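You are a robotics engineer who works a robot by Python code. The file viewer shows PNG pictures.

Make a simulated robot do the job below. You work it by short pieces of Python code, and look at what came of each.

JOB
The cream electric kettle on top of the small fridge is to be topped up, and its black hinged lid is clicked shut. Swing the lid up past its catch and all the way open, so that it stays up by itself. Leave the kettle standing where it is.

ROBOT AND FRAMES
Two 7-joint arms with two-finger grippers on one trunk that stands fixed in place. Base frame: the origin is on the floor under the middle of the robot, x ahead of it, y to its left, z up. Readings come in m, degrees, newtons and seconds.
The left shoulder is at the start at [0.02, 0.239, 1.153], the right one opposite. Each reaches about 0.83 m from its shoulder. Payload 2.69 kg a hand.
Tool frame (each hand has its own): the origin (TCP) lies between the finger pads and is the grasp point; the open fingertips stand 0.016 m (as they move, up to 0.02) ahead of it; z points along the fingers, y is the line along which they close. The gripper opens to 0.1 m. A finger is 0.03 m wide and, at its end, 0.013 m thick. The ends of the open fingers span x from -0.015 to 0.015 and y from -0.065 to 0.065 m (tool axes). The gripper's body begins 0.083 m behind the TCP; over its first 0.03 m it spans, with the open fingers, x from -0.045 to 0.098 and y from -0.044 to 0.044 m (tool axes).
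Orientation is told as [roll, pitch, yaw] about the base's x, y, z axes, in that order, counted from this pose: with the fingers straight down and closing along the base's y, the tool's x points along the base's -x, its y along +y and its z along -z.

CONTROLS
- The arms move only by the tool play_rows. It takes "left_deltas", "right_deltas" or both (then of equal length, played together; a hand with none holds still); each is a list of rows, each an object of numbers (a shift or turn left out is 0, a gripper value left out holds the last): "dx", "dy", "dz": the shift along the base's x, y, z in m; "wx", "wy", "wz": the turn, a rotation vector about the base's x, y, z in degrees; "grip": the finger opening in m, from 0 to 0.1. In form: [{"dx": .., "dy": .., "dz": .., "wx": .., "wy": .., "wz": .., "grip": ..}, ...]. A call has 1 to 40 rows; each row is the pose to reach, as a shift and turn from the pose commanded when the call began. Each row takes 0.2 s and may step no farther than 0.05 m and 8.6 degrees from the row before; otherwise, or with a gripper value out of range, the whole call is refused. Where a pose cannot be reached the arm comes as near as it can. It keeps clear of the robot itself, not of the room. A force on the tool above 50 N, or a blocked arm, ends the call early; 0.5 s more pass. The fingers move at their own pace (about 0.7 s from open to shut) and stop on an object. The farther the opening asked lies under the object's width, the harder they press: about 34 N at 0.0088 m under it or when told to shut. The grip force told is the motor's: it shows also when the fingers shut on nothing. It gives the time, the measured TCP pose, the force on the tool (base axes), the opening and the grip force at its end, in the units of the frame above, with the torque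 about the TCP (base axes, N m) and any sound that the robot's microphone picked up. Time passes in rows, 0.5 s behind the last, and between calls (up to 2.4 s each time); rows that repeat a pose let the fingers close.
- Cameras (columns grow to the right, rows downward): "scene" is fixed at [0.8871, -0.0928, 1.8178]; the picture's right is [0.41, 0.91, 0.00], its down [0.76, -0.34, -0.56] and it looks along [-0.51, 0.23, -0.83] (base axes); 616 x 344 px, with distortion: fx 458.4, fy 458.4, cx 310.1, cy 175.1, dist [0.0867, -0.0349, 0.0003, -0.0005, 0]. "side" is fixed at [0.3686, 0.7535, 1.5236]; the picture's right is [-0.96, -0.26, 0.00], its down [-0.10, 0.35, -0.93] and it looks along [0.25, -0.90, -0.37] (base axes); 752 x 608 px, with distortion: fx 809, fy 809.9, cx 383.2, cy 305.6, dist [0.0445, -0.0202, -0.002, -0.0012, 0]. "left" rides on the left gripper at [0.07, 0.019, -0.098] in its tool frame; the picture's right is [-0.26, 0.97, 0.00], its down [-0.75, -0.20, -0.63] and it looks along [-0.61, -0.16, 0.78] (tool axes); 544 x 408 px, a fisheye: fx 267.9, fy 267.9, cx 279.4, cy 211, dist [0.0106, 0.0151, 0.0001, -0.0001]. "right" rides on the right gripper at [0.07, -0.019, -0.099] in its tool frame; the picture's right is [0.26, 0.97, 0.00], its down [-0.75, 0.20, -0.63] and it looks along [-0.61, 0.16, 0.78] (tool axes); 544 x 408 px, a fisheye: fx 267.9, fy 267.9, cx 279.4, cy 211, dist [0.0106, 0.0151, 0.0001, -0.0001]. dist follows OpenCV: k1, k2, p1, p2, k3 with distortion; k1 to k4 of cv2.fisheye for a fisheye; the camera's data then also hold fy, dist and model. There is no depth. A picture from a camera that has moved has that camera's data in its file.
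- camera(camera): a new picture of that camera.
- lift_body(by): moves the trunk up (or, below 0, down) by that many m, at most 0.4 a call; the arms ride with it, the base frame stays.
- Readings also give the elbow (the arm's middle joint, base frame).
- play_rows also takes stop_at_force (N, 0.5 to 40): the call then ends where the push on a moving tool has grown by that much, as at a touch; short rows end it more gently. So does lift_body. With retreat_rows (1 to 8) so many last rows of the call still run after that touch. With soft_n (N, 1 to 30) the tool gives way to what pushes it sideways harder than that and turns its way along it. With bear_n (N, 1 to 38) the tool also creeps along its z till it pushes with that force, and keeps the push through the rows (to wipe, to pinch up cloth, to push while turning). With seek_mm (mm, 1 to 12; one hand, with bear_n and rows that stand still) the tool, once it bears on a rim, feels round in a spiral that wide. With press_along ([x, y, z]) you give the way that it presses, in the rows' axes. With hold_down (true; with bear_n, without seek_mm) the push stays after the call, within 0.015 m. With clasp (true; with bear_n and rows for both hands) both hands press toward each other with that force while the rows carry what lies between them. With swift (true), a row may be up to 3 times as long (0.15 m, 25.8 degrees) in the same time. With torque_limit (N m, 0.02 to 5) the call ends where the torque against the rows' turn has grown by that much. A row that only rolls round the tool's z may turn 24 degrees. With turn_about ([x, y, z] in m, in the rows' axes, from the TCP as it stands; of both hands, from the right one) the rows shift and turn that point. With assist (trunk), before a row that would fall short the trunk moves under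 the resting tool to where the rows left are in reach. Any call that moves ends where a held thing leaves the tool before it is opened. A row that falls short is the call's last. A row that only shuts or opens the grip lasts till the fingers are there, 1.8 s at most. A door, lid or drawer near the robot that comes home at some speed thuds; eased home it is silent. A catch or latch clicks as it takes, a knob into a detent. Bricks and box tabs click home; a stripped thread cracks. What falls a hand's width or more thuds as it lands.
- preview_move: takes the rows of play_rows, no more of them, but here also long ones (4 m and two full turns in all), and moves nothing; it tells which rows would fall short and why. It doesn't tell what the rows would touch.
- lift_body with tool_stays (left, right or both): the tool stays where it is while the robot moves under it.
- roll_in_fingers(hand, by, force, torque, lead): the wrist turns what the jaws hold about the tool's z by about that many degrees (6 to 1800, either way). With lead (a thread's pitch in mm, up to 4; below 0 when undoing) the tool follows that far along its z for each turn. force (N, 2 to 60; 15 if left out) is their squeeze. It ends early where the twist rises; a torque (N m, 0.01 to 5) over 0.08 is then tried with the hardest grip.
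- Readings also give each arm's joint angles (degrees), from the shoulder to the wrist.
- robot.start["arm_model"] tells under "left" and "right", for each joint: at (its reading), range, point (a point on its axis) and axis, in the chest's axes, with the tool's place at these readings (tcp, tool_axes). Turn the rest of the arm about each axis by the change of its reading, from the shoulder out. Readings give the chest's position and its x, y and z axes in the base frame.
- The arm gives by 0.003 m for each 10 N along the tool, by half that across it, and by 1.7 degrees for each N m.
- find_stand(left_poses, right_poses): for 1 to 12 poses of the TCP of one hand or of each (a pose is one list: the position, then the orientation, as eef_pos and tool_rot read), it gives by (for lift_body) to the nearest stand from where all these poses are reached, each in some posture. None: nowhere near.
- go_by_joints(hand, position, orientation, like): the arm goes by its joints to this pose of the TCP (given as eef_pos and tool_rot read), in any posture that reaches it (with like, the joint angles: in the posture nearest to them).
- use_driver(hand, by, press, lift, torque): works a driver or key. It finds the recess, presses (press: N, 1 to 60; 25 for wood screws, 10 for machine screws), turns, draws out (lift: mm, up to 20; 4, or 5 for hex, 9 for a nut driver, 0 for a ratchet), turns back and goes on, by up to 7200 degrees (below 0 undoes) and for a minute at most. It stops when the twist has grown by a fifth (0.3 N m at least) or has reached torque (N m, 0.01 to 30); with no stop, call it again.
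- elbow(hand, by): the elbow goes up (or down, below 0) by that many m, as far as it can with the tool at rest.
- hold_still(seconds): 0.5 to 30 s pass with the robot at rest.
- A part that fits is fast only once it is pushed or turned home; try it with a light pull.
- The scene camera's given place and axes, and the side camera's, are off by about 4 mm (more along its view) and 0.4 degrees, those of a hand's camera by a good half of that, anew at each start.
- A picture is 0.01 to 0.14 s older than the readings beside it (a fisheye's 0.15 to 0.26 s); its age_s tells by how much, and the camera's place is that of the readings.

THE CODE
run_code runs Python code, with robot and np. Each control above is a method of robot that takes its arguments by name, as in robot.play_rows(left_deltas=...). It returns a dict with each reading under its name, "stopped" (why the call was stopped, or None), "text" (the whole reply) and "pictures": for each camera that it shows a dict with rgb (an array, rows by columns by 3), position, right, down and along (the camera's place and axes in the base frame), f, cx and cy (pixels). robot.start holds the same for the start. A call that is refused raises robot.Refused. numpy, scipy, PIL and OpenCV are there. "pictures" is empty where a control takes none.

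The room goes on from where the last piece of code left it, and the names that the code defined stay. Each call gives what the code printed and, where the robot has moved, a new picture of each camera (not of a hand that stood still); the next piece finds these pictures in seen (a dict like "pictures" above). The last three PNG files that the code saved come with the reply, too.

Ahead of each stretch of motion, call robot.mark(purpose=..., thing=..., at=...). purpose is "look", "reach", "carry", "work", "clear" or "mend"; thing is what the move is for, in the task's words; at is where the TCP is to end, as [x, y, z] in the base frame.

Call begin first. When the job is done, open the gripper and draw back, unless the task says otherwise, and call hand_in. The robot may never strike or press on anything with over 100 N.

Request:
begin()

```text
The code runs in /workdir/runs/start0.
time: 0.0
left_eef_pos: [0.4914, 0.3474, 1.3427]
left_tool_rot: [0.0, 0.2, 0.0]
left_contact_force: [-0.4, 0.1, -0.6]
left_moment: [0.03, -0.01, -0.01]
left_gripper_width: 0.1
left_grip_force: 0.0
left_joint angles: [148.7, 7.8, -9.4, 34.4, -1.7, -112.6, -12.8]
left_elbow: [0.213, 0.2899, 1.412]
right_eef_pos: [0.3444, -0.1226, 1.276]
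right_tool_rot: [-0.2, 0.0, 0.0]
right_contact_force: [0.0, 0.0, 0.2]
right_moment: [-0.03, 0.03, 0.0]
right_gripper_width: 0.0999
right_grip_force: 0.1
right_joint angles: [146.4, 30.1, 78.8, 95.1, 139.1, 103.4, -113.8]
right_elbow: [0.1833, -0.3715, 1.3944]
trunk travel left (down, up): [-0.38, 0.31]
chest position: [0.0199, 0.0005, 1.1533]
chest axes: [[0.9999, 0.0004, -0.0173], [-0.0004, 1.0, 0.0], [0.0173, 0.0, 0.9999]]
at 0 s; pictures: scene, right, left, side
```

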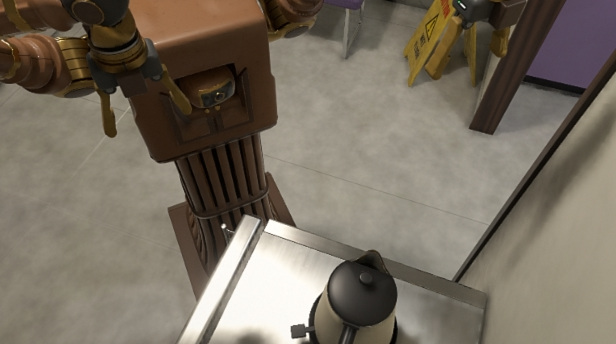

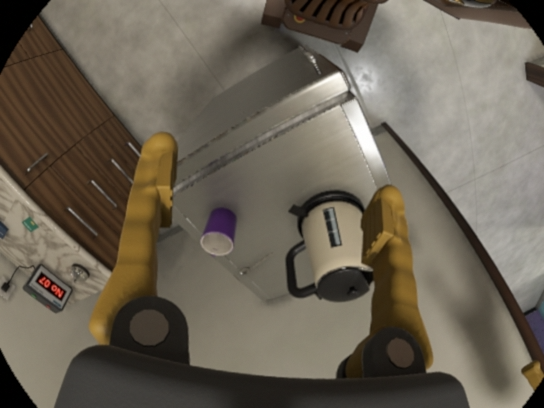

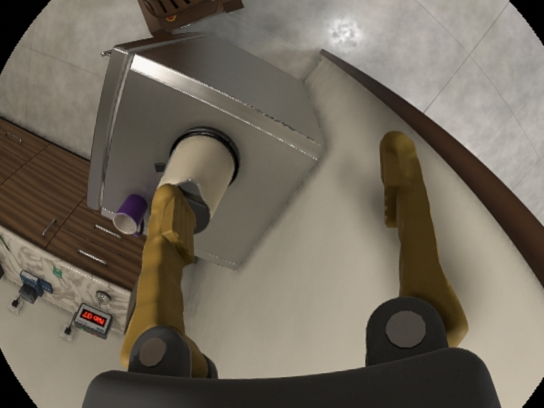

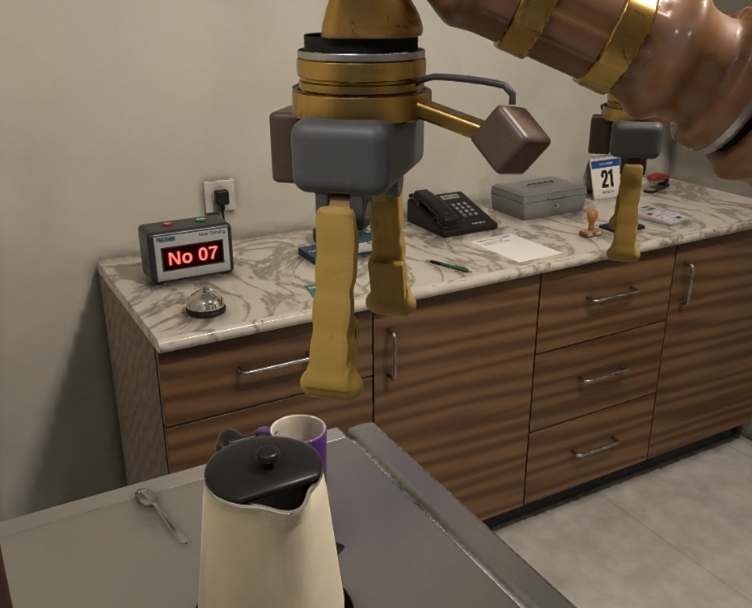

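```python
from PIL import Image
import cv2
P=robot.start['pictures']
for k,p in P.items():
    print(k,{a:(b if a!='rgb' else b.shape) for a,b in p.items()})
def crop(p,box,s,name):
    im=Image.fromarray(p['rgb']).crop(box)
    im=im.resize((im.width*s,im.height*s),Image.BICUBIC); im.save(name)
crop(P['scene'],(270,230,430,344),6,'a.png')
crop(P['side'],(170,390,380,608),5,'b.png')
crop(P['right'],(260,170,410,320),6,'c.png')
print(robot.start['arm_model'])
print(robot.start.keys())
```

```text
scene {'position': array([ 0.8871, -0.0928,  1.8178]), 'right': array([0.4095, 0.9123, 0.    ]), 'down': array([ 0.7558, -0.3393, -0.5601]), 'along': array([-0.511 ,  0.2294, -0.8284]), 'f': 458.4, 'cx': 310.1, 'cy': 175.1, 'fy': 458.4, 'dist': array([ 0.0867, -0.0349,  0.0003, -0.0005,  0.    ]), 'model': 'radial', 'age_s': 0.048, 'rgb': (344, 616, 3)}
right {'position': array([ 0.2738, -0.1416,  1.3744]), 'right': array([-0.2567,  0.9665, -0.0036]), 'down': array([0.7513, 0.2019, 0.6282]), 'along': array([ 0.6079,  0.1585, -0.778 ]), 'f': 267.9, 'cx': 279.4, 'cy': 211.0, 'fy': 267.9, 'dist': array([ 0.0106,  0.0151,  0.0001, -0.0001]), 'model': 'fisheye', 'age_s': 0.185, 'rgb': (408, 544, 3)}
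left {'position': array([0.4202, 0.3658, 1.4406]), 'right': array([ 0.2594,  0.9658, -0.0012]), 'down': array([ 0.7522, -0.2013,  0.6274]), 'along': array([ 0.6057, -0.1636, -0.7787]), 'f': 267.9, 'cx': 279.4, 'cy': 211.0, 'fy': 267.9, 'dist': array([ 0.0106,  0.0151,  0.0001, -0.0001]), 'model': 'fisheye', 'age_s': 0.25, 'rgb': (408, 544, 3)}
side {'position': array([0.3686, 0.7535, 1.5236]), 'right': array([-0.9643, -0.2648,  0.    ]), 'down': array([-0.0973,  0.3543, -0.93  ]), 'along': array([ 0.2462, -0.8969, -0.3674]), 'f': 809.0, 'cx': 383.2, 'cy': 305.6, 'fy': 809.9, 'dist': array([ 0.0445, -0.0202, -0.002 , -0.0012,  0.    ]), 'model': 'radial', 'age_s': 0.021, 'rgb': (608, 752, 3)}
{'left': {'at': [148.68, 7.85, -9.36, 34.43, -1.67, -112.6, -12.75], 'range': [[-66.0, 170.0], [-23.0, 147.0], [-147.0, 147.0], [2.0, 144.0], [-164.0, 164.0], [-115.0, 115.0], [-172.0, 172.0]], 'point': [[0.0001, 0.1698, 0.0004], [0.0001, 0.2388, 0.0004], [0.0485, 0.252, 0.0831], [0.1862, 0.2876, 0.2608], [0.2586, 0.3053, 0.327], [0.4383, 0.3466, 0.4105], [0.4401, 0.3465, 0.3556]], 'axis': [[0.0, -1.0, 0.0], [-0.8631, 0.0, 0.505], [-0.5003, -0.1365, -0.855], [-0.2084, 0.9775, -0.0342], [-0.8878, -0.2037, -0.4127], [0.2202, -0.9754, 0.0077], [-0.0319, 0.0007, 0.9995]], 'slides': [False, False, False, False, False, False, False], 'tcp': [0.4448, 0.3464, 0.2056], 'tool_axes': [[-0.9995, 0.0004, -0.0319], [0.0004, 1.0, -0.0007], [0.0319, -0.0007, -0.9995]]}, 'right': {'at': [146.41, 30.08, 78.81, 95.14, 139.08, 103.43, -113.83], 'range': [[-66.0, 170.0], [-23.0, 147.0], [-147.0, 147.0], [2.0, 144.0], [-164.0, 164.0], [-115.0, 115.0], [-172.0, 172.0]], 'point': [[0.0001, -0.1698, 0.0004], [0.0001, -0.2388, 0.0004], [0.0452, -0.2873, 0.0709], [0.1631, -0.3753, 0.2446], [0.2146, -0.303, 0.29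], [0.2925, -0.1228, 0.3392], [0.2944, -0.123, 0.2842]], 'axis': [[0.0, -1.0, 0.0], [0.8424, 0.0, -0.5388], [0.4663, -0.5012, 0.729], [-0.774, 0.168, 0.6106], [0.385, 0.8904, 0.243], [-0.9142, 0.4041, -0.0323], [0.0341, -0.0029, -0.9994]], 'slides': [False, False, False, False, False, False, False], 'tcp': [0.2995, -0.1234, 0.1343], 'tool_axes': [[-0.9994, 0.0001, -0.0341], [0.0002, 1.0, -0.0029], [0.0341, -0.0029, -0.9994]]}}
dict_keys(['stopped', 'text', 'time', 'left_eef_pos', 'left_tool_rot', 'left_contact_force', 'left_moment', 'left_gripper_width', 'left_grip_force', 'left_joint angles', 'left_elbow', 'right_eef_pos', 'right_tool_rot', 'right_contact_force', 'right_moment', 'right_gripper_width', 'right_grip_force', 'right_joint angles', 'right_elbow', 'trunk travel left (down, up)', 'chest position', 'chest axes', 'pictures', 'arm_model'])
at 0 s; pictures: a.png, b.png, c.png
```

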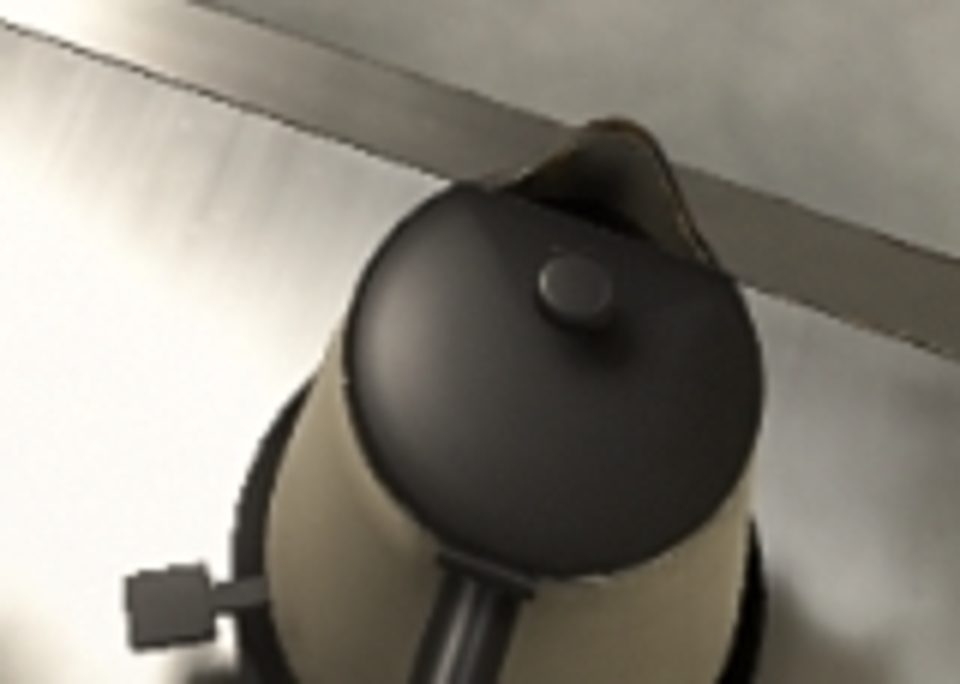

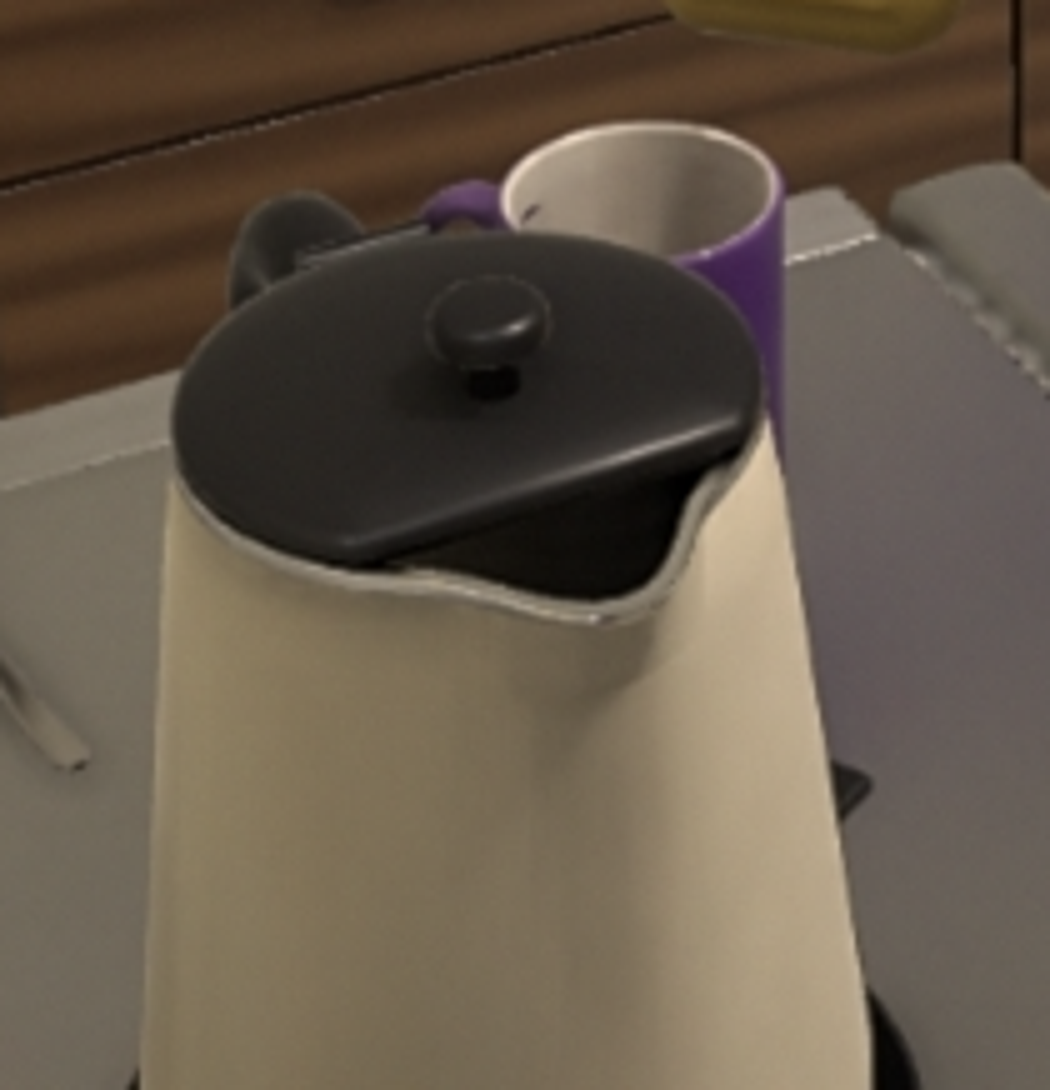

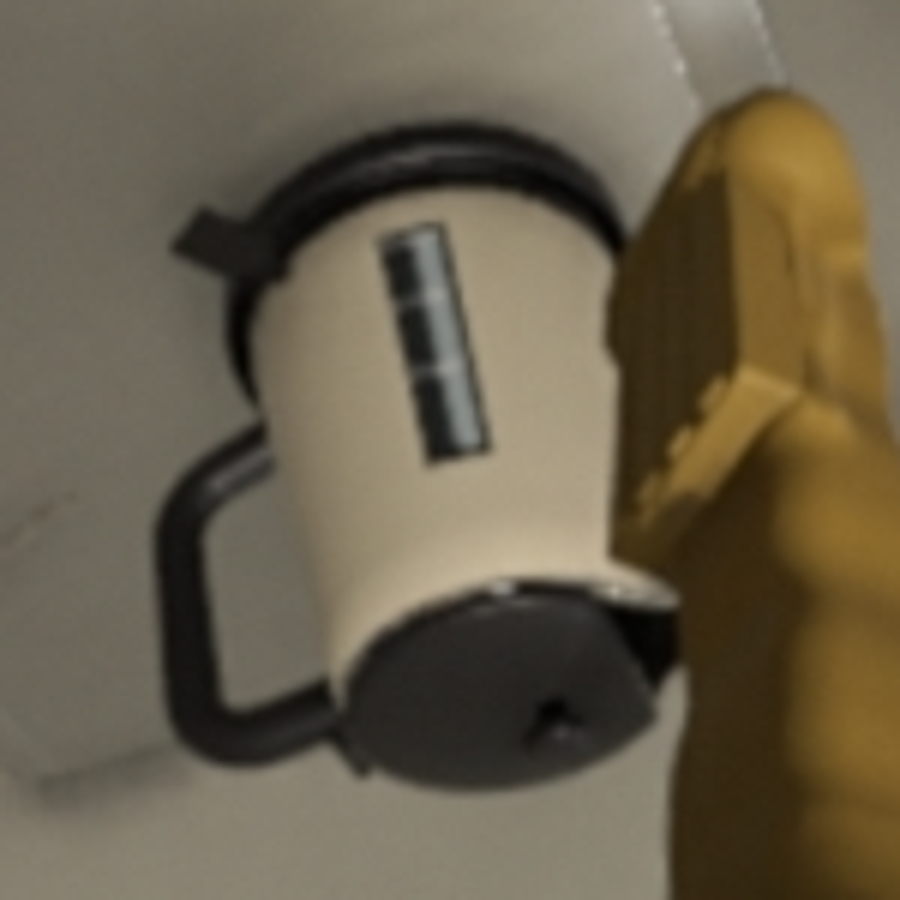

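```python
def K(p): return np.array([[p['f'],0,p['cx']],[0,p.get('fy',p['f']),p['cy']],[0,0,1.]])
def Rc(p):
    R=np.array([p['right'],p['down'],p['along']],float); u,s,vt=np.linalg.svd(R); return u@vt
def ray(p,uv):
    a=np.array([[uv]],float)
    if p['model']=='fisheye': n=cv2.fisheye.undistortPoints(a,K(p),np.array(p['dist'],float))[0,0]
    else: n=cv2.undistortPoints(a,K(p),np.array(p['dist'],float))[0,0]
    d=Rc(p).T@np.array([n[0],n[1],1]); return np.array(p['position'],float),d/np.linalg.norm(d)
def proj(p,X):
    X=np.atleast_2d(X).astype(float); c=(X-np.array(p['position']))@Rc(p).T
    if p['model']=='fisheye': o=cv2.fisheye.projectPoints(c[None],np.zeros(3),np.zeros(3),K(p),np.array(p['dist'],float))[0]
    else: o=cv2.projectPoints(c,np.zeros(3),np.zeros(3),K(p),np.array(p['dist'],float))[0]
    return o.reshape(-1,2)
def tri(obs):
    A=np.zeros((3,3));b=np.zeros(3);rs=[]
    for p,uv in obs:
        o,d=ray(p,uv);M=np.eye(3)-np.outer(d,d);A+=M;b+=M@o;rs.append((o,M))
    X=np.linalg.solve(A,b); return X,[round(float(np.linalg.norm(M@(X-o))),4) for o,M in rs]
def atz(p,uv,z):
    o,d=ray(p,uv); return o+d*(z-o[2])/d[2]
sc=lambda x,y:(P['scene'],(270+(x+.5)/6-.5,230+(y+.5)/6-.5))
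sd=lambda x,y:(P['side'],(170+(x+.5)/5-.5,390+(y+.5)/5-.5))
rt=lambda x,y:(P['right'],(260+(x+.5)/6-.5,170+(y+.5)/6-.5))
np.set_printoptions(precision=4,suppress=True)
print('knob',tri([sc(575,288),sd(488,320),rt(556,726)]),tri([sc(575,288),sd(488,320)]))
print('spout',tri([sc(620,122),sd(600,618)]))
print('cornerA',tri([sc(470,186),sd(752,425)]))
print('cornerB',tri([sc(730,275),sd(350,555),rt(655,712)]))
print('hingeA',tri([sc(443,558),sd(425,225)]))
print('hingeB',tri([sc(533,588),sd(298,252),rt(365,772)]))
print('switch',tri([sc(128,575),sd(872,783),rt(205,210)]))
crop(P['left'],(110,110,260,260),6,'a.png')
```

```text
knob (array([0.6625, 0.1092, 1.0852]), [0.0013, 0.0043, 0.0038]) (array([0.6639, 0.1095, 1.0889]), [0.0017, 0.0017])
spout (array([0.6187, 0.1559, 1.0603]), [0.0057, 0.0057])
cornerA (array([0.6146, 0.1011, 1.0666]), [0.0012, 0.0012])
cornerB (array([0.6715, 0.1585, 1.0642]), [0.0022, 0.0029, 0.0011])
hingeA (array([0.7081, 0.0466, 1.0675]), [0.0002, 0.0002])
hingeB (array([0.7258, 0.0663, 1.067 ]), [0.0018, 0.0036, 0.0028])
switch (array([ 0.6279, -0.0166,  0.888 ]), [0.0015, 0.0014, 0.0013])
at 0 s; pictures: a.png
```

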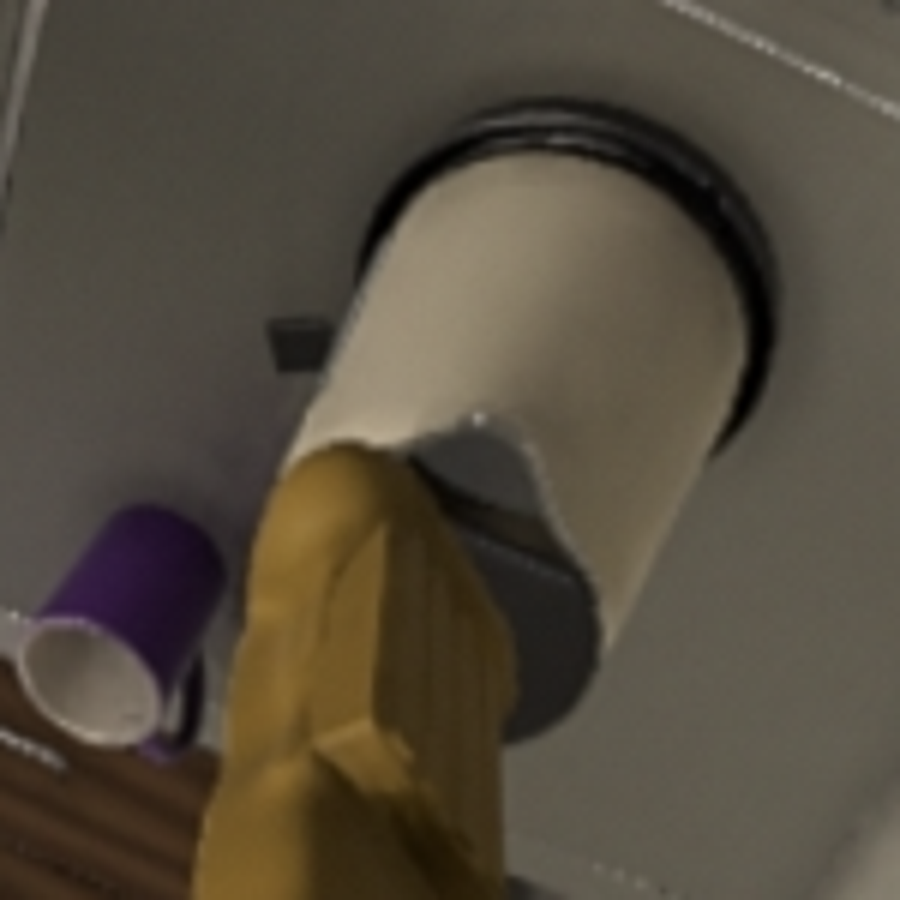

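```python
from scipy.spatial.transform import Rotation as Ro, Slerp
R_base=np.diag([-1.,1,-1])
def Rof(rpy): return Ro.from_euler('xyz',rpy,degrees=True).as_matrix()@R_base
def rpy(R): return Ro.from_matrix(R@R_base.T).as_euler('xyz',degrees=True)
def row(p0,R0,p,R,g=None):
    w=Ro.from_matrix(R@R0.T).as_rotvec(degrees=True); d=p-p0
    r=dict(dx=d[0],dy=d[1],dz=d[2],wx=w[0],wy=w[1],wz=w[2]); r={k:float(v) for k,v in r.items()}
    if g is not None: r['grip']=float(g)
    return r
Z=np.array([0,0,1.])
def toolR(yaw,t):
    y_=np.radians(yaw);t=np.radians(t)
    hh=np.array([np.cos(y_),np.sin(y_),0]); z=np.cos(t)*hh-np.sin(t)*Z; x=np.sin(t)*hh+np.cos(t)*Z
    return np.array([x,np.cross(z,x),z]).T
knob=np.array([0.663,0.109,1.089]); H=np.array([0.717,0.0565,1.065]); h=np.array([1,1,0])/2**.5; u=np.array([-1,1,0])/2**.5
print(np.cross(h,u))
p0=np.array(robot.start['right_eef_pos']);R0=Rof(robot.start['right_tool_rot'])
for yaw,t in [(45,10),(38,8),(45,0)]:
    R1=toolR(yaw,t); pre=knob-0.10*R1[:,2]+0.02*Z
    rows=[row(p0,R0,pre,R1,0.05),row(p0,R0,knob,R1)]
    for a in [30,60,90,110]:
        Q=Ro.from_rotvec(h*np.radians(a)).as_matrix()
        rows.append(row(p0,R0,H+Q@(knob-H),Q@R1))
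    print(yaw,t,[[round(r[k]) for k in('wx','wy','wz')] for r in rows])
    try:
        r=robot.preview_move(right_deltas=rows); print(r)
    except Exception as e: print(e)
lf=lambda x,y:(P['left'],(110+(x+.5)/6-.5,110+(y+.5)/6-.5))
print('mug',tri([sd(642,192),lf(88,682),(P['right'],(217,243))]))
print('spout',tri([sc(615,122),sd(620,615),lf(480,418)]))
```

```text
[ 0. -0.  1.]
45 10 [[91, 37, -108], [91, 37, -108], [83, 70, -125], [-64, -99, 129], [-34, -107, 107], [-15, -108, 92]]
{'stopped': None, 'text': 'right hand would fall short: row 4 (row 4: the arm is stretched; short by 0.036 m and 294.0 degrees; another posture of the arm reaches the last pose; with assist the robot looks for a place from which the rows are in reach)', 'right hand would fall short': 'row 4 (row 4: the arm is stretched; short by 0.036 m and 294.0 degrees; another posture of the arm reaches the last pose; with assist the robot looks for a place from which the rows are in reach)', 'pictures': {}}
38 8 [[97, 33, -112], [97, 33, -112], [88, 65, -131], [-64, -89, 130], [-32, -99, 111], [-13, -101, 96]]
{'stopped': None, 'text': 'right hand would fall short: row 4 (row 4: the arm is stretched; short by 0.035 m and 284.0 degrees; another posture of the arm reaches the last pose; with assist the robot looks for a place from which the rows are in reach)', 'right hand would fall short': 'row 4 (row 4: the arm is stretched; short by 0.035 m and 284.0 degrees; another posture of the arm reaches the last pose; with assist the robot looks for a place from which the rows are in reach)', 'pictures': {}}
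45 0 [[101, 42, -101], [101, 42, -101], [96, 73, -119], [-73, -95, 119], [-42, -101, 101], [-22, -101, 87]]
{'stopped': None, 'text': 'right hand would fall short: row 4 (row 4: the arm is stretched; short by 0.035 m and 285.0 degrees; another posture of the arm reaches the last pose; with assist the robot looks for a place from which the rows are in reach)', 'right hand would fall short': 'row 4 (row 4: the arm is stretched; short by 0.035 m and 285.0 degrees; another posture of the arm reaches the last pose; with assist the robot looks for a place from which the rows are in reach)', 'pictures': {}}
mug (array([ 0.7418, -0.1705,  0.9447]), [0.0053, 0.0045, 0.0008])
spout (array([0.6142, 0.1534, 1.0576]), [0.0023, 0.007, 0.0049])
at 0 s; pictures: scene, side
```

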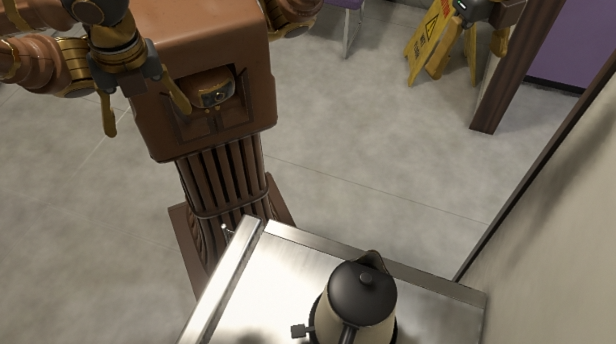

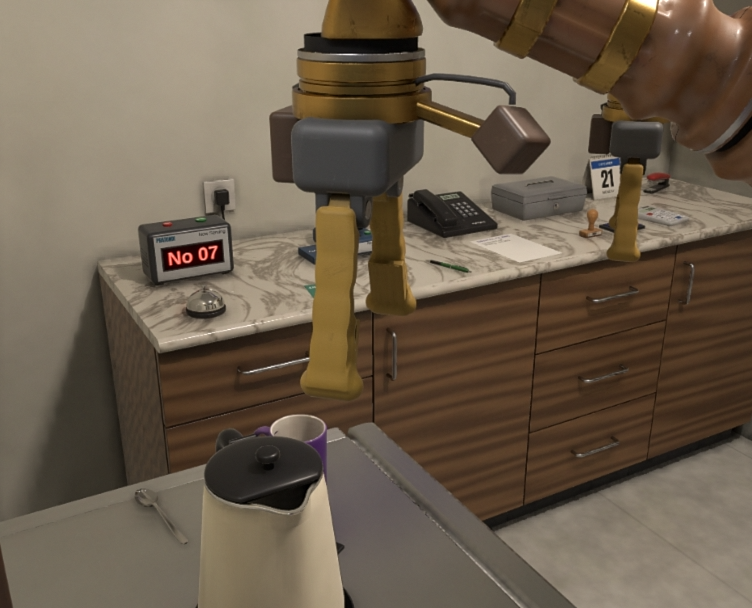

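```python
def unwrap(rows):
    prev=np.zeros(3)
    for r in rows:
        w=np.array([r['wx'],r['wy'],r['wz']]);n=np.linalg.norm(w)
        if n>1e-6:
            w2=w*(n-360)/n
            if np.linalg.norm(w2-prev)<np.linalg.norm(w-prev): w=w2
        r['wx'],r['wy'],r['wz']=map(float,w);prev=w
    return rows
am=robot.start['arm_model']['right']
Cp=np.array(robot.start['chest position']);Ca=np.array(robot.start['chest axes']).T
def fk(q,am=am):
    R=np.eye(3);t=np.zeros(3);pts=[];axs=[]
    for i in range(7):
        a=np.array(am['axis'][i]);c=np.array(am['point'][i])
        pts.append(R@c+t);axs.append(R@a)
        Q=Ro.from_rotvec(a*np.radians(q[i]-am['at'][i])).as_matrix()
        t=t+R@(c-Q@c);R=R@Q
    return Cp+Ca@(R@np.array(am['tcp'])+t),Ca@R@np.array(am['tool_axes']).T,[Cp+Ca@p for p in pts],[Ca@a for a in axs]
q0=np.array(robot.start['right_joint angles'])
print(fk(q0)[:3],p0)
off=p0-fk(q0)[0]
def ik(q,p,R):
    q=q.copy()
    for _ in range(30):
        pp,RR,pts,axs=fk(q)
        e=np.r_[p-off-pp,0.3*Ro.from_matrix(R@RR.T).as_rotvec()]
        J=np.array([np.r_[np.cross(a,pp-c),0.3*a] for a,c in zip(axs,pts)]).T
        q+=np.degrees(J.T@np.linalg.solve(J@J.T+1e-4*np.eye(6),e))
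        rg=np.array(am['range']);q=np.clip(q,rg[:,0],rg[:,1])
    return q,np.linalg.norm(e)
for yaw,t in [(45,10),(38,8)]:
    R1=toolR(yaw,t); pre=knob-0.10*R1[:,2]+0.02*Z
    poses=[(pre,R1),(knob,R1)]
    for a in [30,60,90,100,110,120]:
        Q=Ro.from_rotvec(h*np.radians(a)).as_matrix()
        poses.append((H+Q@(knob-H),Q@R1))
    rows=unwrap([row(p0,R0,*x) for x in poses])
    print(robot.preview_move(right_deltas=rows)['text'])
    q=q0.copy();pa,Ra=p0,R0
    for pb,Rb in poses:
        w=Ro.from_matrix(Rb@Ra.T).as_rotvec()
        for s in np.linspace(0,1,15)[1:]:
            q,e=ik(q,pa+s*(pb-pa),Ro.from_rotvec(s*w).as_matrix()@Ra)
        print(q.round(),round(e,4),fk(q)[2][3]);pa,Ra=pb,Rb
```

```text
(array([ 0.3219, -0.1228,  1.2825]), array([[-0.9999,  0.0009,  0.0166],
       [ 0.0009,  1.    , -0.0015],
       [-0.0166, -0.0015, -0.9999]]), [array([ 0.0201, -0.1693,  1.1537]), array([ 0.0201, -0.2383,  1.1537]), array([ 0.0664, -0.2868,  1.2234]), array([ 0.1874, -0.3748,  1.395 ]), array([ 0.2397, -0.3026,  1.4395]), array([ 0.3185, -0.1225,  1.4875]), array([ 0.3194, -0.1226,  1.4325])]) [ 0.3444 -0.1226  1.276 ]
every row is in reach
[123.  21.  50. 104. 164. -27. -40.] 0.0 [ 0.2908 -0.3315  1.305 ]
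[109.   7.  55.  78. 160. -20. -38.] 0.0 [ 0.3303 -0.254   1.2451]
[103.  13.  70.  72. 164.  -6. -26.] 0.0 [ 0.3347 -0.286   1.2136]
[ 95.  16.  84.  63. 164.   7.  -8.] 0.0 [ 0.3379 -0.2962  1.1761]
[ 86.  14.  98.  52. 164.  18.   9.] 0.0 [ 0.3396 -0.2876  1.1358]
[ 83.  13. 102.  48. 164.  21.  15.] 0.0 [ 0.3396 -0.2814  1.1234]
[ 81.  11. 106.  44. 164.  23.  21.] 0.0 [ 0.3392 -0.2741  1.1119]
[ 79.  10. 110.  40. 164.  26.  26.] 0.0 [ 0.3384 -0.2661  1.1013]
right hand would fall short: row 8 (row 8: the arm would meet the robot's body; short by 0.004 m and 3.0 degrees; no clear posture reaches the last pose from here; it does with the tool turned by [6.0, -5.0, -29.0] degrees about the base axes; with assist the robot looks for a place from which the rows are in reach)
[135.   4.  34. 107. 164. -43. -18.] 0.0106 [ 0.2659 -0.2452  1.3643]
[123.  -9.  31.  80. 163. -34.  -9.] 0.0 [ 0.3004 -0.1746  1.3027]
[117.   5.  47.  76. 156. -18.   7.] 0.0 [ 0.317  -0.2426  1.2829]
[105.  13.  68.  67. 155.  -0.  16.] 0.0 [ 0.332  -0.2863  1.226 ]
[ 94.  14.  84.  54. 164.  15.  22.] 0.0 [ 0.3391 -0.2893  1.1754]
[ 91.  13.  89.  49. 164.  19.  27.] 0.0 [ 0.3406 -0.2843  1.1592]
[ 88.  12.  94.  44. 164.  24.  32.] 0.0 [ 0.3415 -0.2769  1.1441]
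[ 85.  10.  99.  38. 164.  28.  37.] 0.0 [ 0.3418 -0.2671  1.1304]
at 0 s; pictures: scene, side
```

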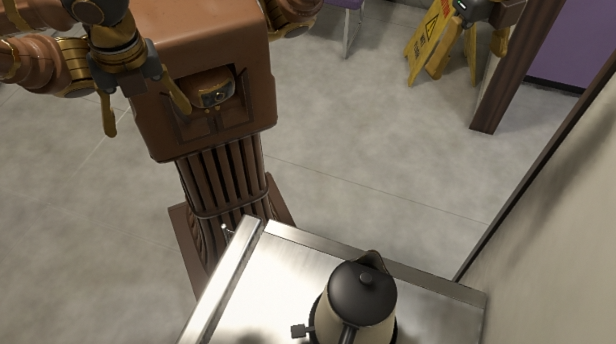

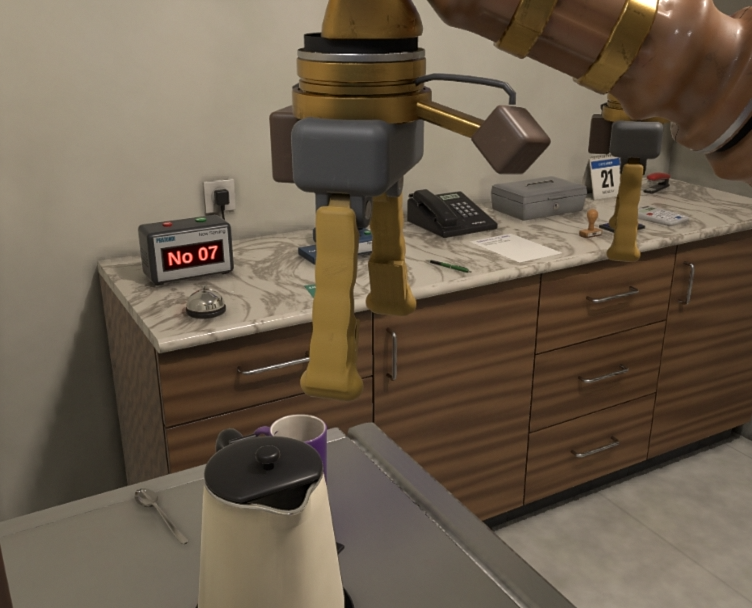

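```python
def prof(n,k=3):
    v=np.minimum(np.minimum(np.arange(1,n+1),np.arange(n,0,-1)),k).astype(float); return np.cumsum(v)/v.sum()
R1=toolR(45,10); pre=knob-0.07*R1[:,2]+0.008*Z
w=Ro.from_matrix(R1@R0.T).as_rotvec()
rows=[row(p0,R0,p0+s*(pre-p0),Ro.from_rotvec(s*w).as_matrix()@R0,0.05) for s in prof(21)]
pv=robot.preview_move(right_deltas=rows)['text'];print(pv)
if pv.startswith('every'):
    robot.mark(purpose='reach',thing='knob of the kettle lid',at=knob.tolist())
    r=robot.play_rows(right_deltas=rows);print(r['text']);pc,Rcm=pre.copy(),R1.copy();print(pre,rpy(R1))
```

```text
every row is in reach
time: 5.6
left_eef_pos: [0.49, 0.3467, 1.3427]
left_tool_rot: [0.2, -0.2, 0.1]
left_contact_force: [-0.3, -0.4, 0.4]
left_moment: [0.01, 0.03, 0.01]
left_gripper_width: 0.1
left_grip_force: 0.0
left_joint angles: [149.4, 7.7, -9.4, 35.7, -1.8, -111.7, -12.8]
left_elbow: [0.2072, 0.2886, 1.4107]
right_eef_pos: [0.612, 0.0587, 1.1093]
right_tool_rot: [0.3, 79.6, -134.9]
right_contact_force: [0.6, 0.0, -0.5]
right_moment: [0.02, -0.02, 0.0]
right_gripper_width: 0.0495
right_grip_force: 0.1
right_joint angles: [123.3, 12.6, 44.4, 96.8, 156.0, -28.6, -26.0]
right_elbow: [0.2979, -0.288, 1.3106]
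right joints allow a turn about the tool's z of: [210.0, -100.0]
trunk travel left (down, up): [-0.38, 0.31]
chest position: [0.0198, 0.0006, 1.1529]
chest axes: [[0.9999, 0.0001, -0.0173], [-0.0001, 1.0, -0.0001], [0.0173, 0.0001, 0.9999]]
[0.6143 0.0603 1.1092] [  -0.   80. -135.]
at 6 s; pictures: scene, right, side
```

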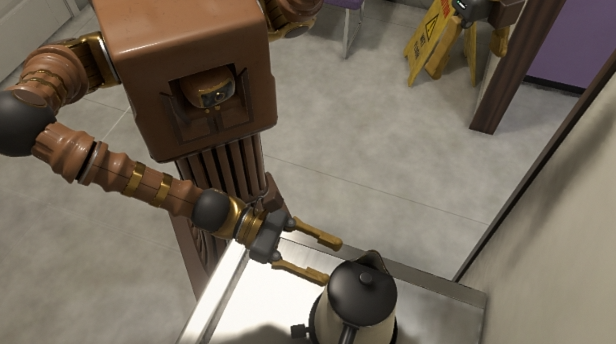

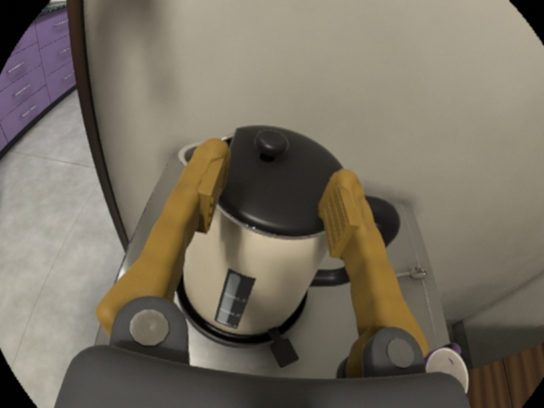

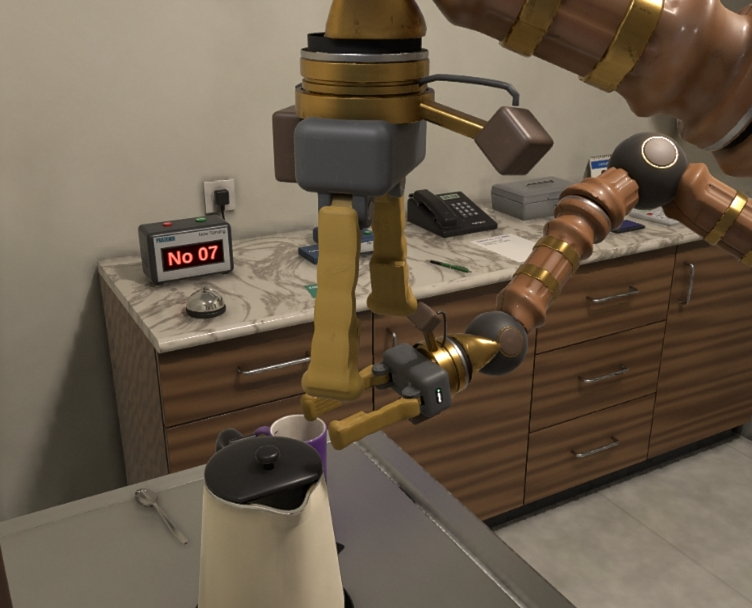

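```python
S1=dict(seen); r1=r
pt=np.array(r['right_eef_pos']);Rt=Rof(r['right_tool_rot'])
from PIL import ImageDraw
def cropd(p,box,s,name,pts=[],col='red'):
    a=(255*(p['rgb']/255.)**0.7).astype(np.uint8)
    im=Image.fromarray(a).crop(box); im=im.resize((im.width*s,im.height*s),Image.BICUBIC); d=ImageDraw.Draw(im)
    if len(pts):
        for x,y in proj(p,np.array(pts)):
            x=(x-box[0]+.5)*s-.5;y=(y-box[1]+.5)*s-.5; d.ellipse((x-2,y-2,x+2,y+2),fill=col)
    im.save(name)
pts=[pt+Rt@np.array([x,y,0.018]) for x in(-.015,.015) for y in(-.025,.025)]+[np.array([0.6635,0.1095,1.087]),H]
cropd(S1['right'],(170,110,410,260),5,'a.png',pts)
cropd(S1['side'],(190,380,400,530),6,'b.png',pts)
cropd(S1['scene'],(280,220,420,344),7,'c.png',pts)
```

```text
at 6 s; pictures: a.png, b.png, c.png
```

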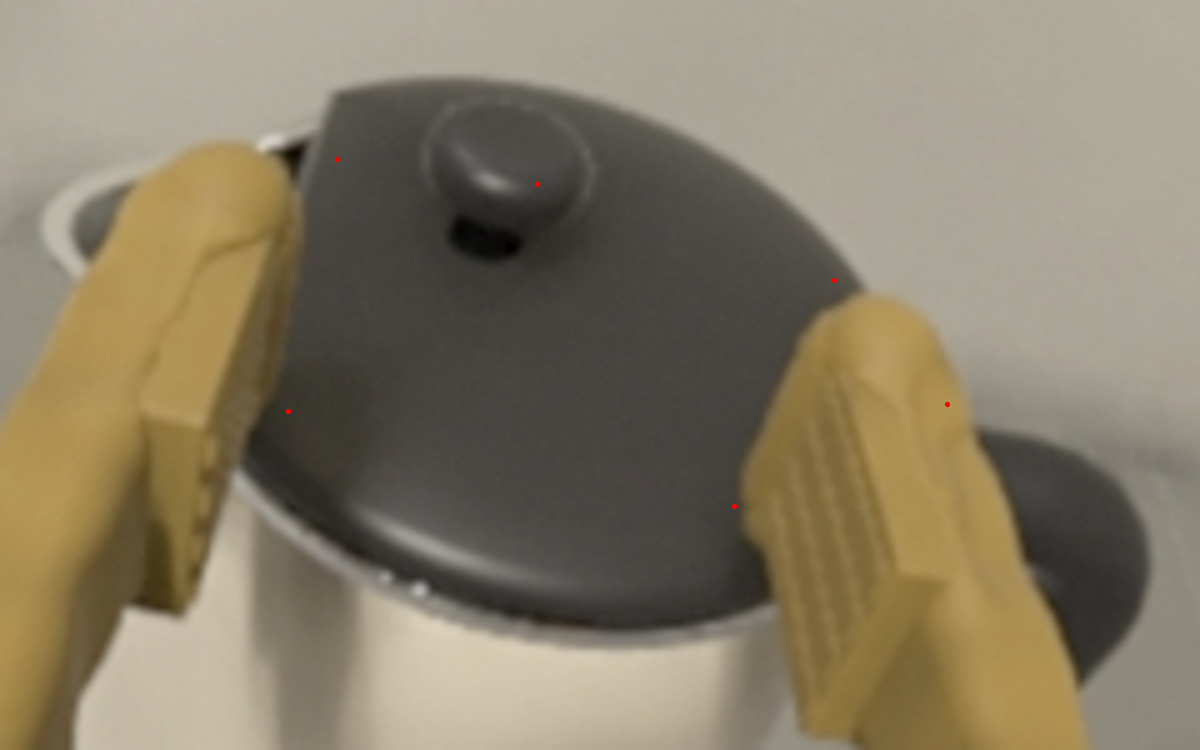

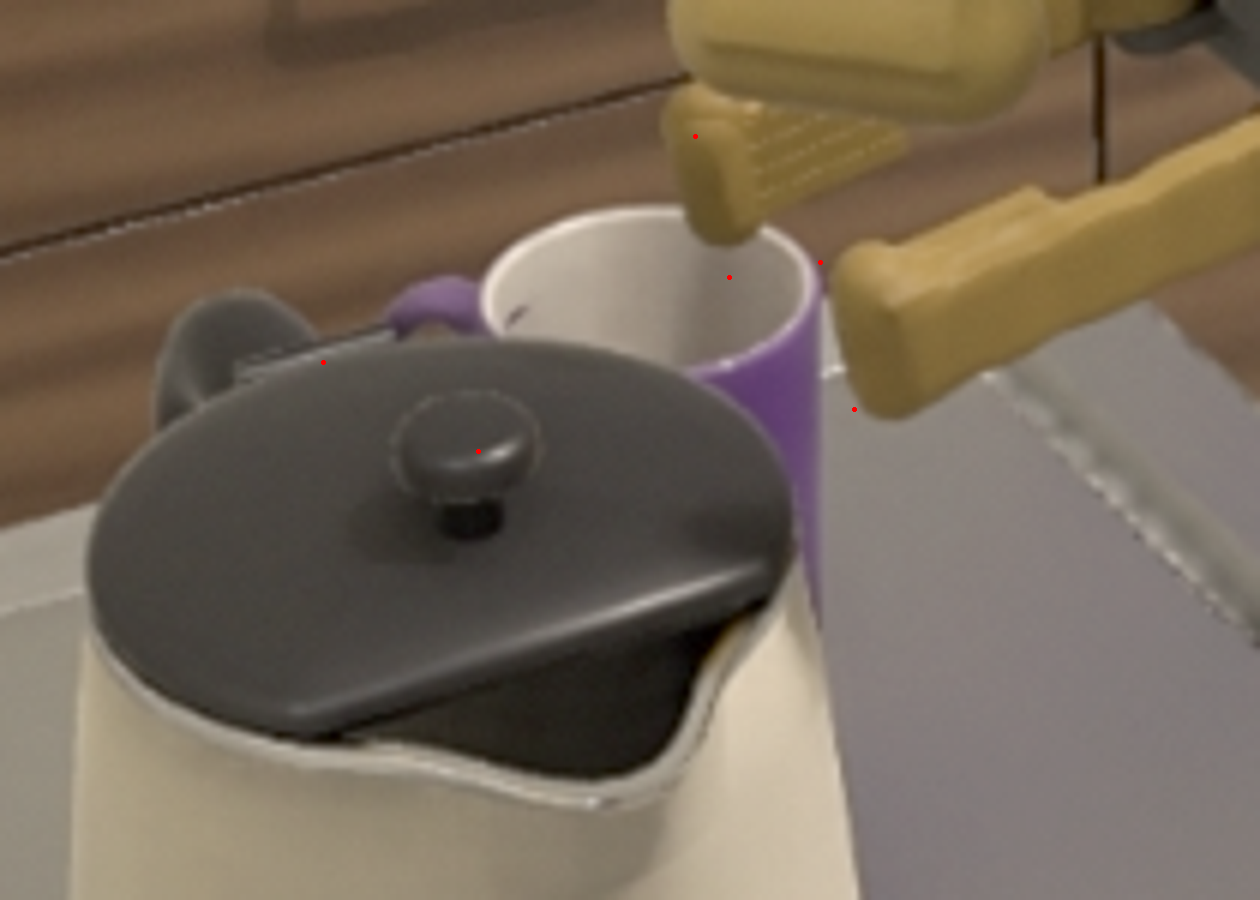

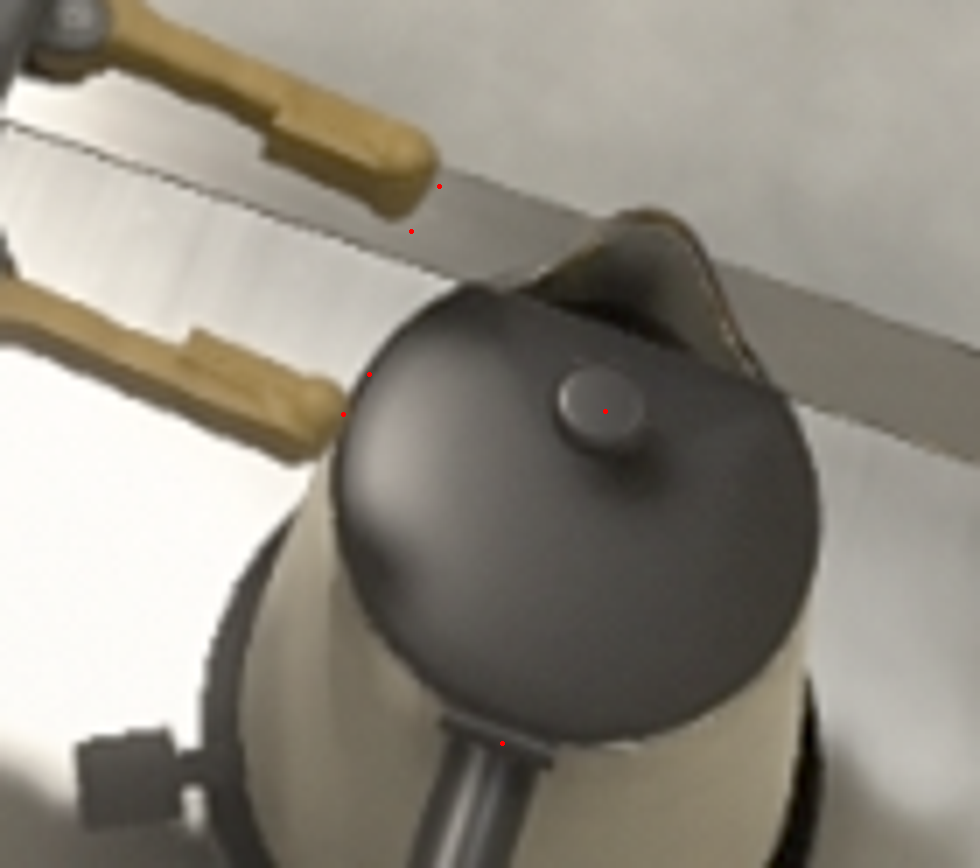

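```python
a_=lambda x,y:(S1['right'],(170+(x+.5)/5-.5,110+(y+.5)/5-.5))
b_=lambda x,y:(S1['side'],(190+(x-3+.5)/6-.5,380+(y+19+.5)/6-.5))
c_=lambda x,y:(S1['scene'],(280+(x+6+.5)/7-.5,220+(y-6+.5)/7-.5))
print('knob',tri([a_(509,165),b_(466,446),c_(601,409)]),tri([a_(509,165),b_(466,446)]),tri([a_(509,165),c_(601,409)]))
print('stem base',tri([a_(486,236),b_(470,520)]))
print('cornerB',tri([a_(333,95),b_(295,725),c_(778,390)]))
print('cornerA',tri([b_(780,570),c_(470,285)]))
print('hA',tri([b_(392,330),c_(446,722)]),'hB',tri([b_(240,368),c_(550,760)]))
print('spout',tri([a_(42,220),b_(625,800),c_(658,210)]))
o,d1=ray(*a_(424,148));o,d2=ray(*a_(595,182));kk=tri([a_(509,165),b_(466,446),c_(601,409)])[0]
print('dia',np.arccos(d1@d2)*np.linalg.norm(kk-o))
def circ(pts):
    pts=np.array(pts)[:,:2];A=np.c_[2*pts,np.ones(len(pts))];s=np.linalg.lstsq(A,(pts**2).sum(1),rcond=None)[0];rr=np.sqrt(s[2]+s[0]**2+s[1]**2);return s[:2],round(rr,4),np.std(np.linalg.norm(pts-s[:2],axis=1)).round(5)
for z in(1.058,1.062,1.066):
    print(z,circ([atz(*a_(*q),z) for q in[(340,92),(450,76),(600,98),(750,175),(850,275),(770,597),(620,630),(480,608),(350,548),(250,470)]]),
     circ([atz(*b_(*q),z) for q in[(88,570),(120,470),(230,385),(480,340),(650,365),(760,440),(794,540),(280,740),(170,700),(105,635)]]),
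     circ([atz(*c_(*q),z) for q in[(465,285),(380,355),(332,470),(360,610),(430,695),(600,745),(720,708),(800,610),(820,510),(790,405)]]))
    for f,q1,q2 in[(b_,(320,708),(750,568)),(c_,(480,286),(770,386)),(a_,(333,95),(300,195))]:
        d=atz(*f(*q1),z)-atz(*f(*q2),z);print(np.degrees(np.arctan(d[1]/d[0])))
```

```text
knob (array([0.6627, 0.1131, 1.0871]), [0.0014, 0.0019, 0.0023]) (array([0.6634, 0.115 , 1.0872]), [0.0007, 0.0007]) (array([0.6613, 0.112 , 1.0881]), [0.0015, 0.0015])
stem base (array([0.6634, 0.1154, 1.0733]), [0.0005, 0.0005])
cornerB (array([0.6705, 0.1622, 1.0653]), [0.0016, 0.0035, 0.0039])
cornerA (array([0.6134, 0.1027, 1.0648]), [0.0005, 0.0005])
hA (array([0.7072, 0.0488, 1.065 ]), [0.0005, 0.0005]) hB (array([0.7262, 0.0676, 1.0654]), [0.0023, 0.0023])
spout (array([0.6147, 0.1602, 1.06  ]), [0.0019, 0.0043, 0.0039])
dia 0.024706603731188173
1.058 (array([0.678 , 0.1111]), np.float64(0.0637), np.float64(0.00099)) (array([0.6784, 0.0965]), np.float64(0.0612), np.float64(0.00147)) (array([0.6696, 0.1023]), np.float64(0.0593), np.float64(0.00056))
46.282092779105724
45.45662265987151
44.74347778207897
1.062 (array([0.674 , 0.1083]), np.float64(0.0619), np.float64(0.00096)) (array([0.6758, 0.1021]), np.float64(0.0607), np.float64(0.00146)) (array([0.6708, 0.1013]), np.float64(0.0589), np.float64(0.00055))
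46.28209277910569
45.45662265987155
44.74347778207911
1.066 (array([0.67  , 0.1054]), np.float64(0.06), np.float64(0.00093)) (array([0.6731, 0.1078]), np.float64(0.0602), np.float64(0.00145)) (array([0.6719, 0.1003]), np.float64(0.0586), np.float64(0.00055))
46.2820927791056
45.456622659871506
44.74347778207907
at 6 s; pictures: none, as the robot has not moved
```

```python
G=np.array([0.6632,0.114,1.0925]); d=G-pt
rows=[dict(dx=float(d[0]*s),dy=float(d[1]*s),dz=float(d[2]*s),grip=0.042) for s in prof(6,2)]
robot.mark(purpose='reach',thing='knob of the kettle lid',at=G.tolist())
r=robot.play_rows(right_deltas=rows)
def show(r):
    print(r['stopped']);print('\n'.join(l for l in r['text'].split('\n') if not l.startswith(('left','trunk','chest'))))
show(r)
for k,box,s,n in[('right',(150,100,410,320),4,'a.png'),('side',(190,380,400,530),6,'b.png')]:
    cropd(robot.camera(camera=k)['pictures'][k],box,s,n)
```

```text
None
time: 7.9
right_eef_pos: [0.6635, 0.1155, 1.0911]
right_tool_rot: [-0.7, 80.0, -135.7]
right_contact_force: [-0.8, -0.7, 0.6]
right_moment: [0.01, 0.02, -0.02]
right_gripper_width: 0.0415
right_grip_force: 0.1
right_joint angles: [114.0, 2.5, 47.5, 76.1, 152.7, -21.6, -22.1]
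right_elbow: [0.3199, -0.2309, 1.2643]
right joints allow a turn about the tool's z of: [220.0, -90.0]
at 8 s; pictures: scene, right, side, a.png, b.png
```

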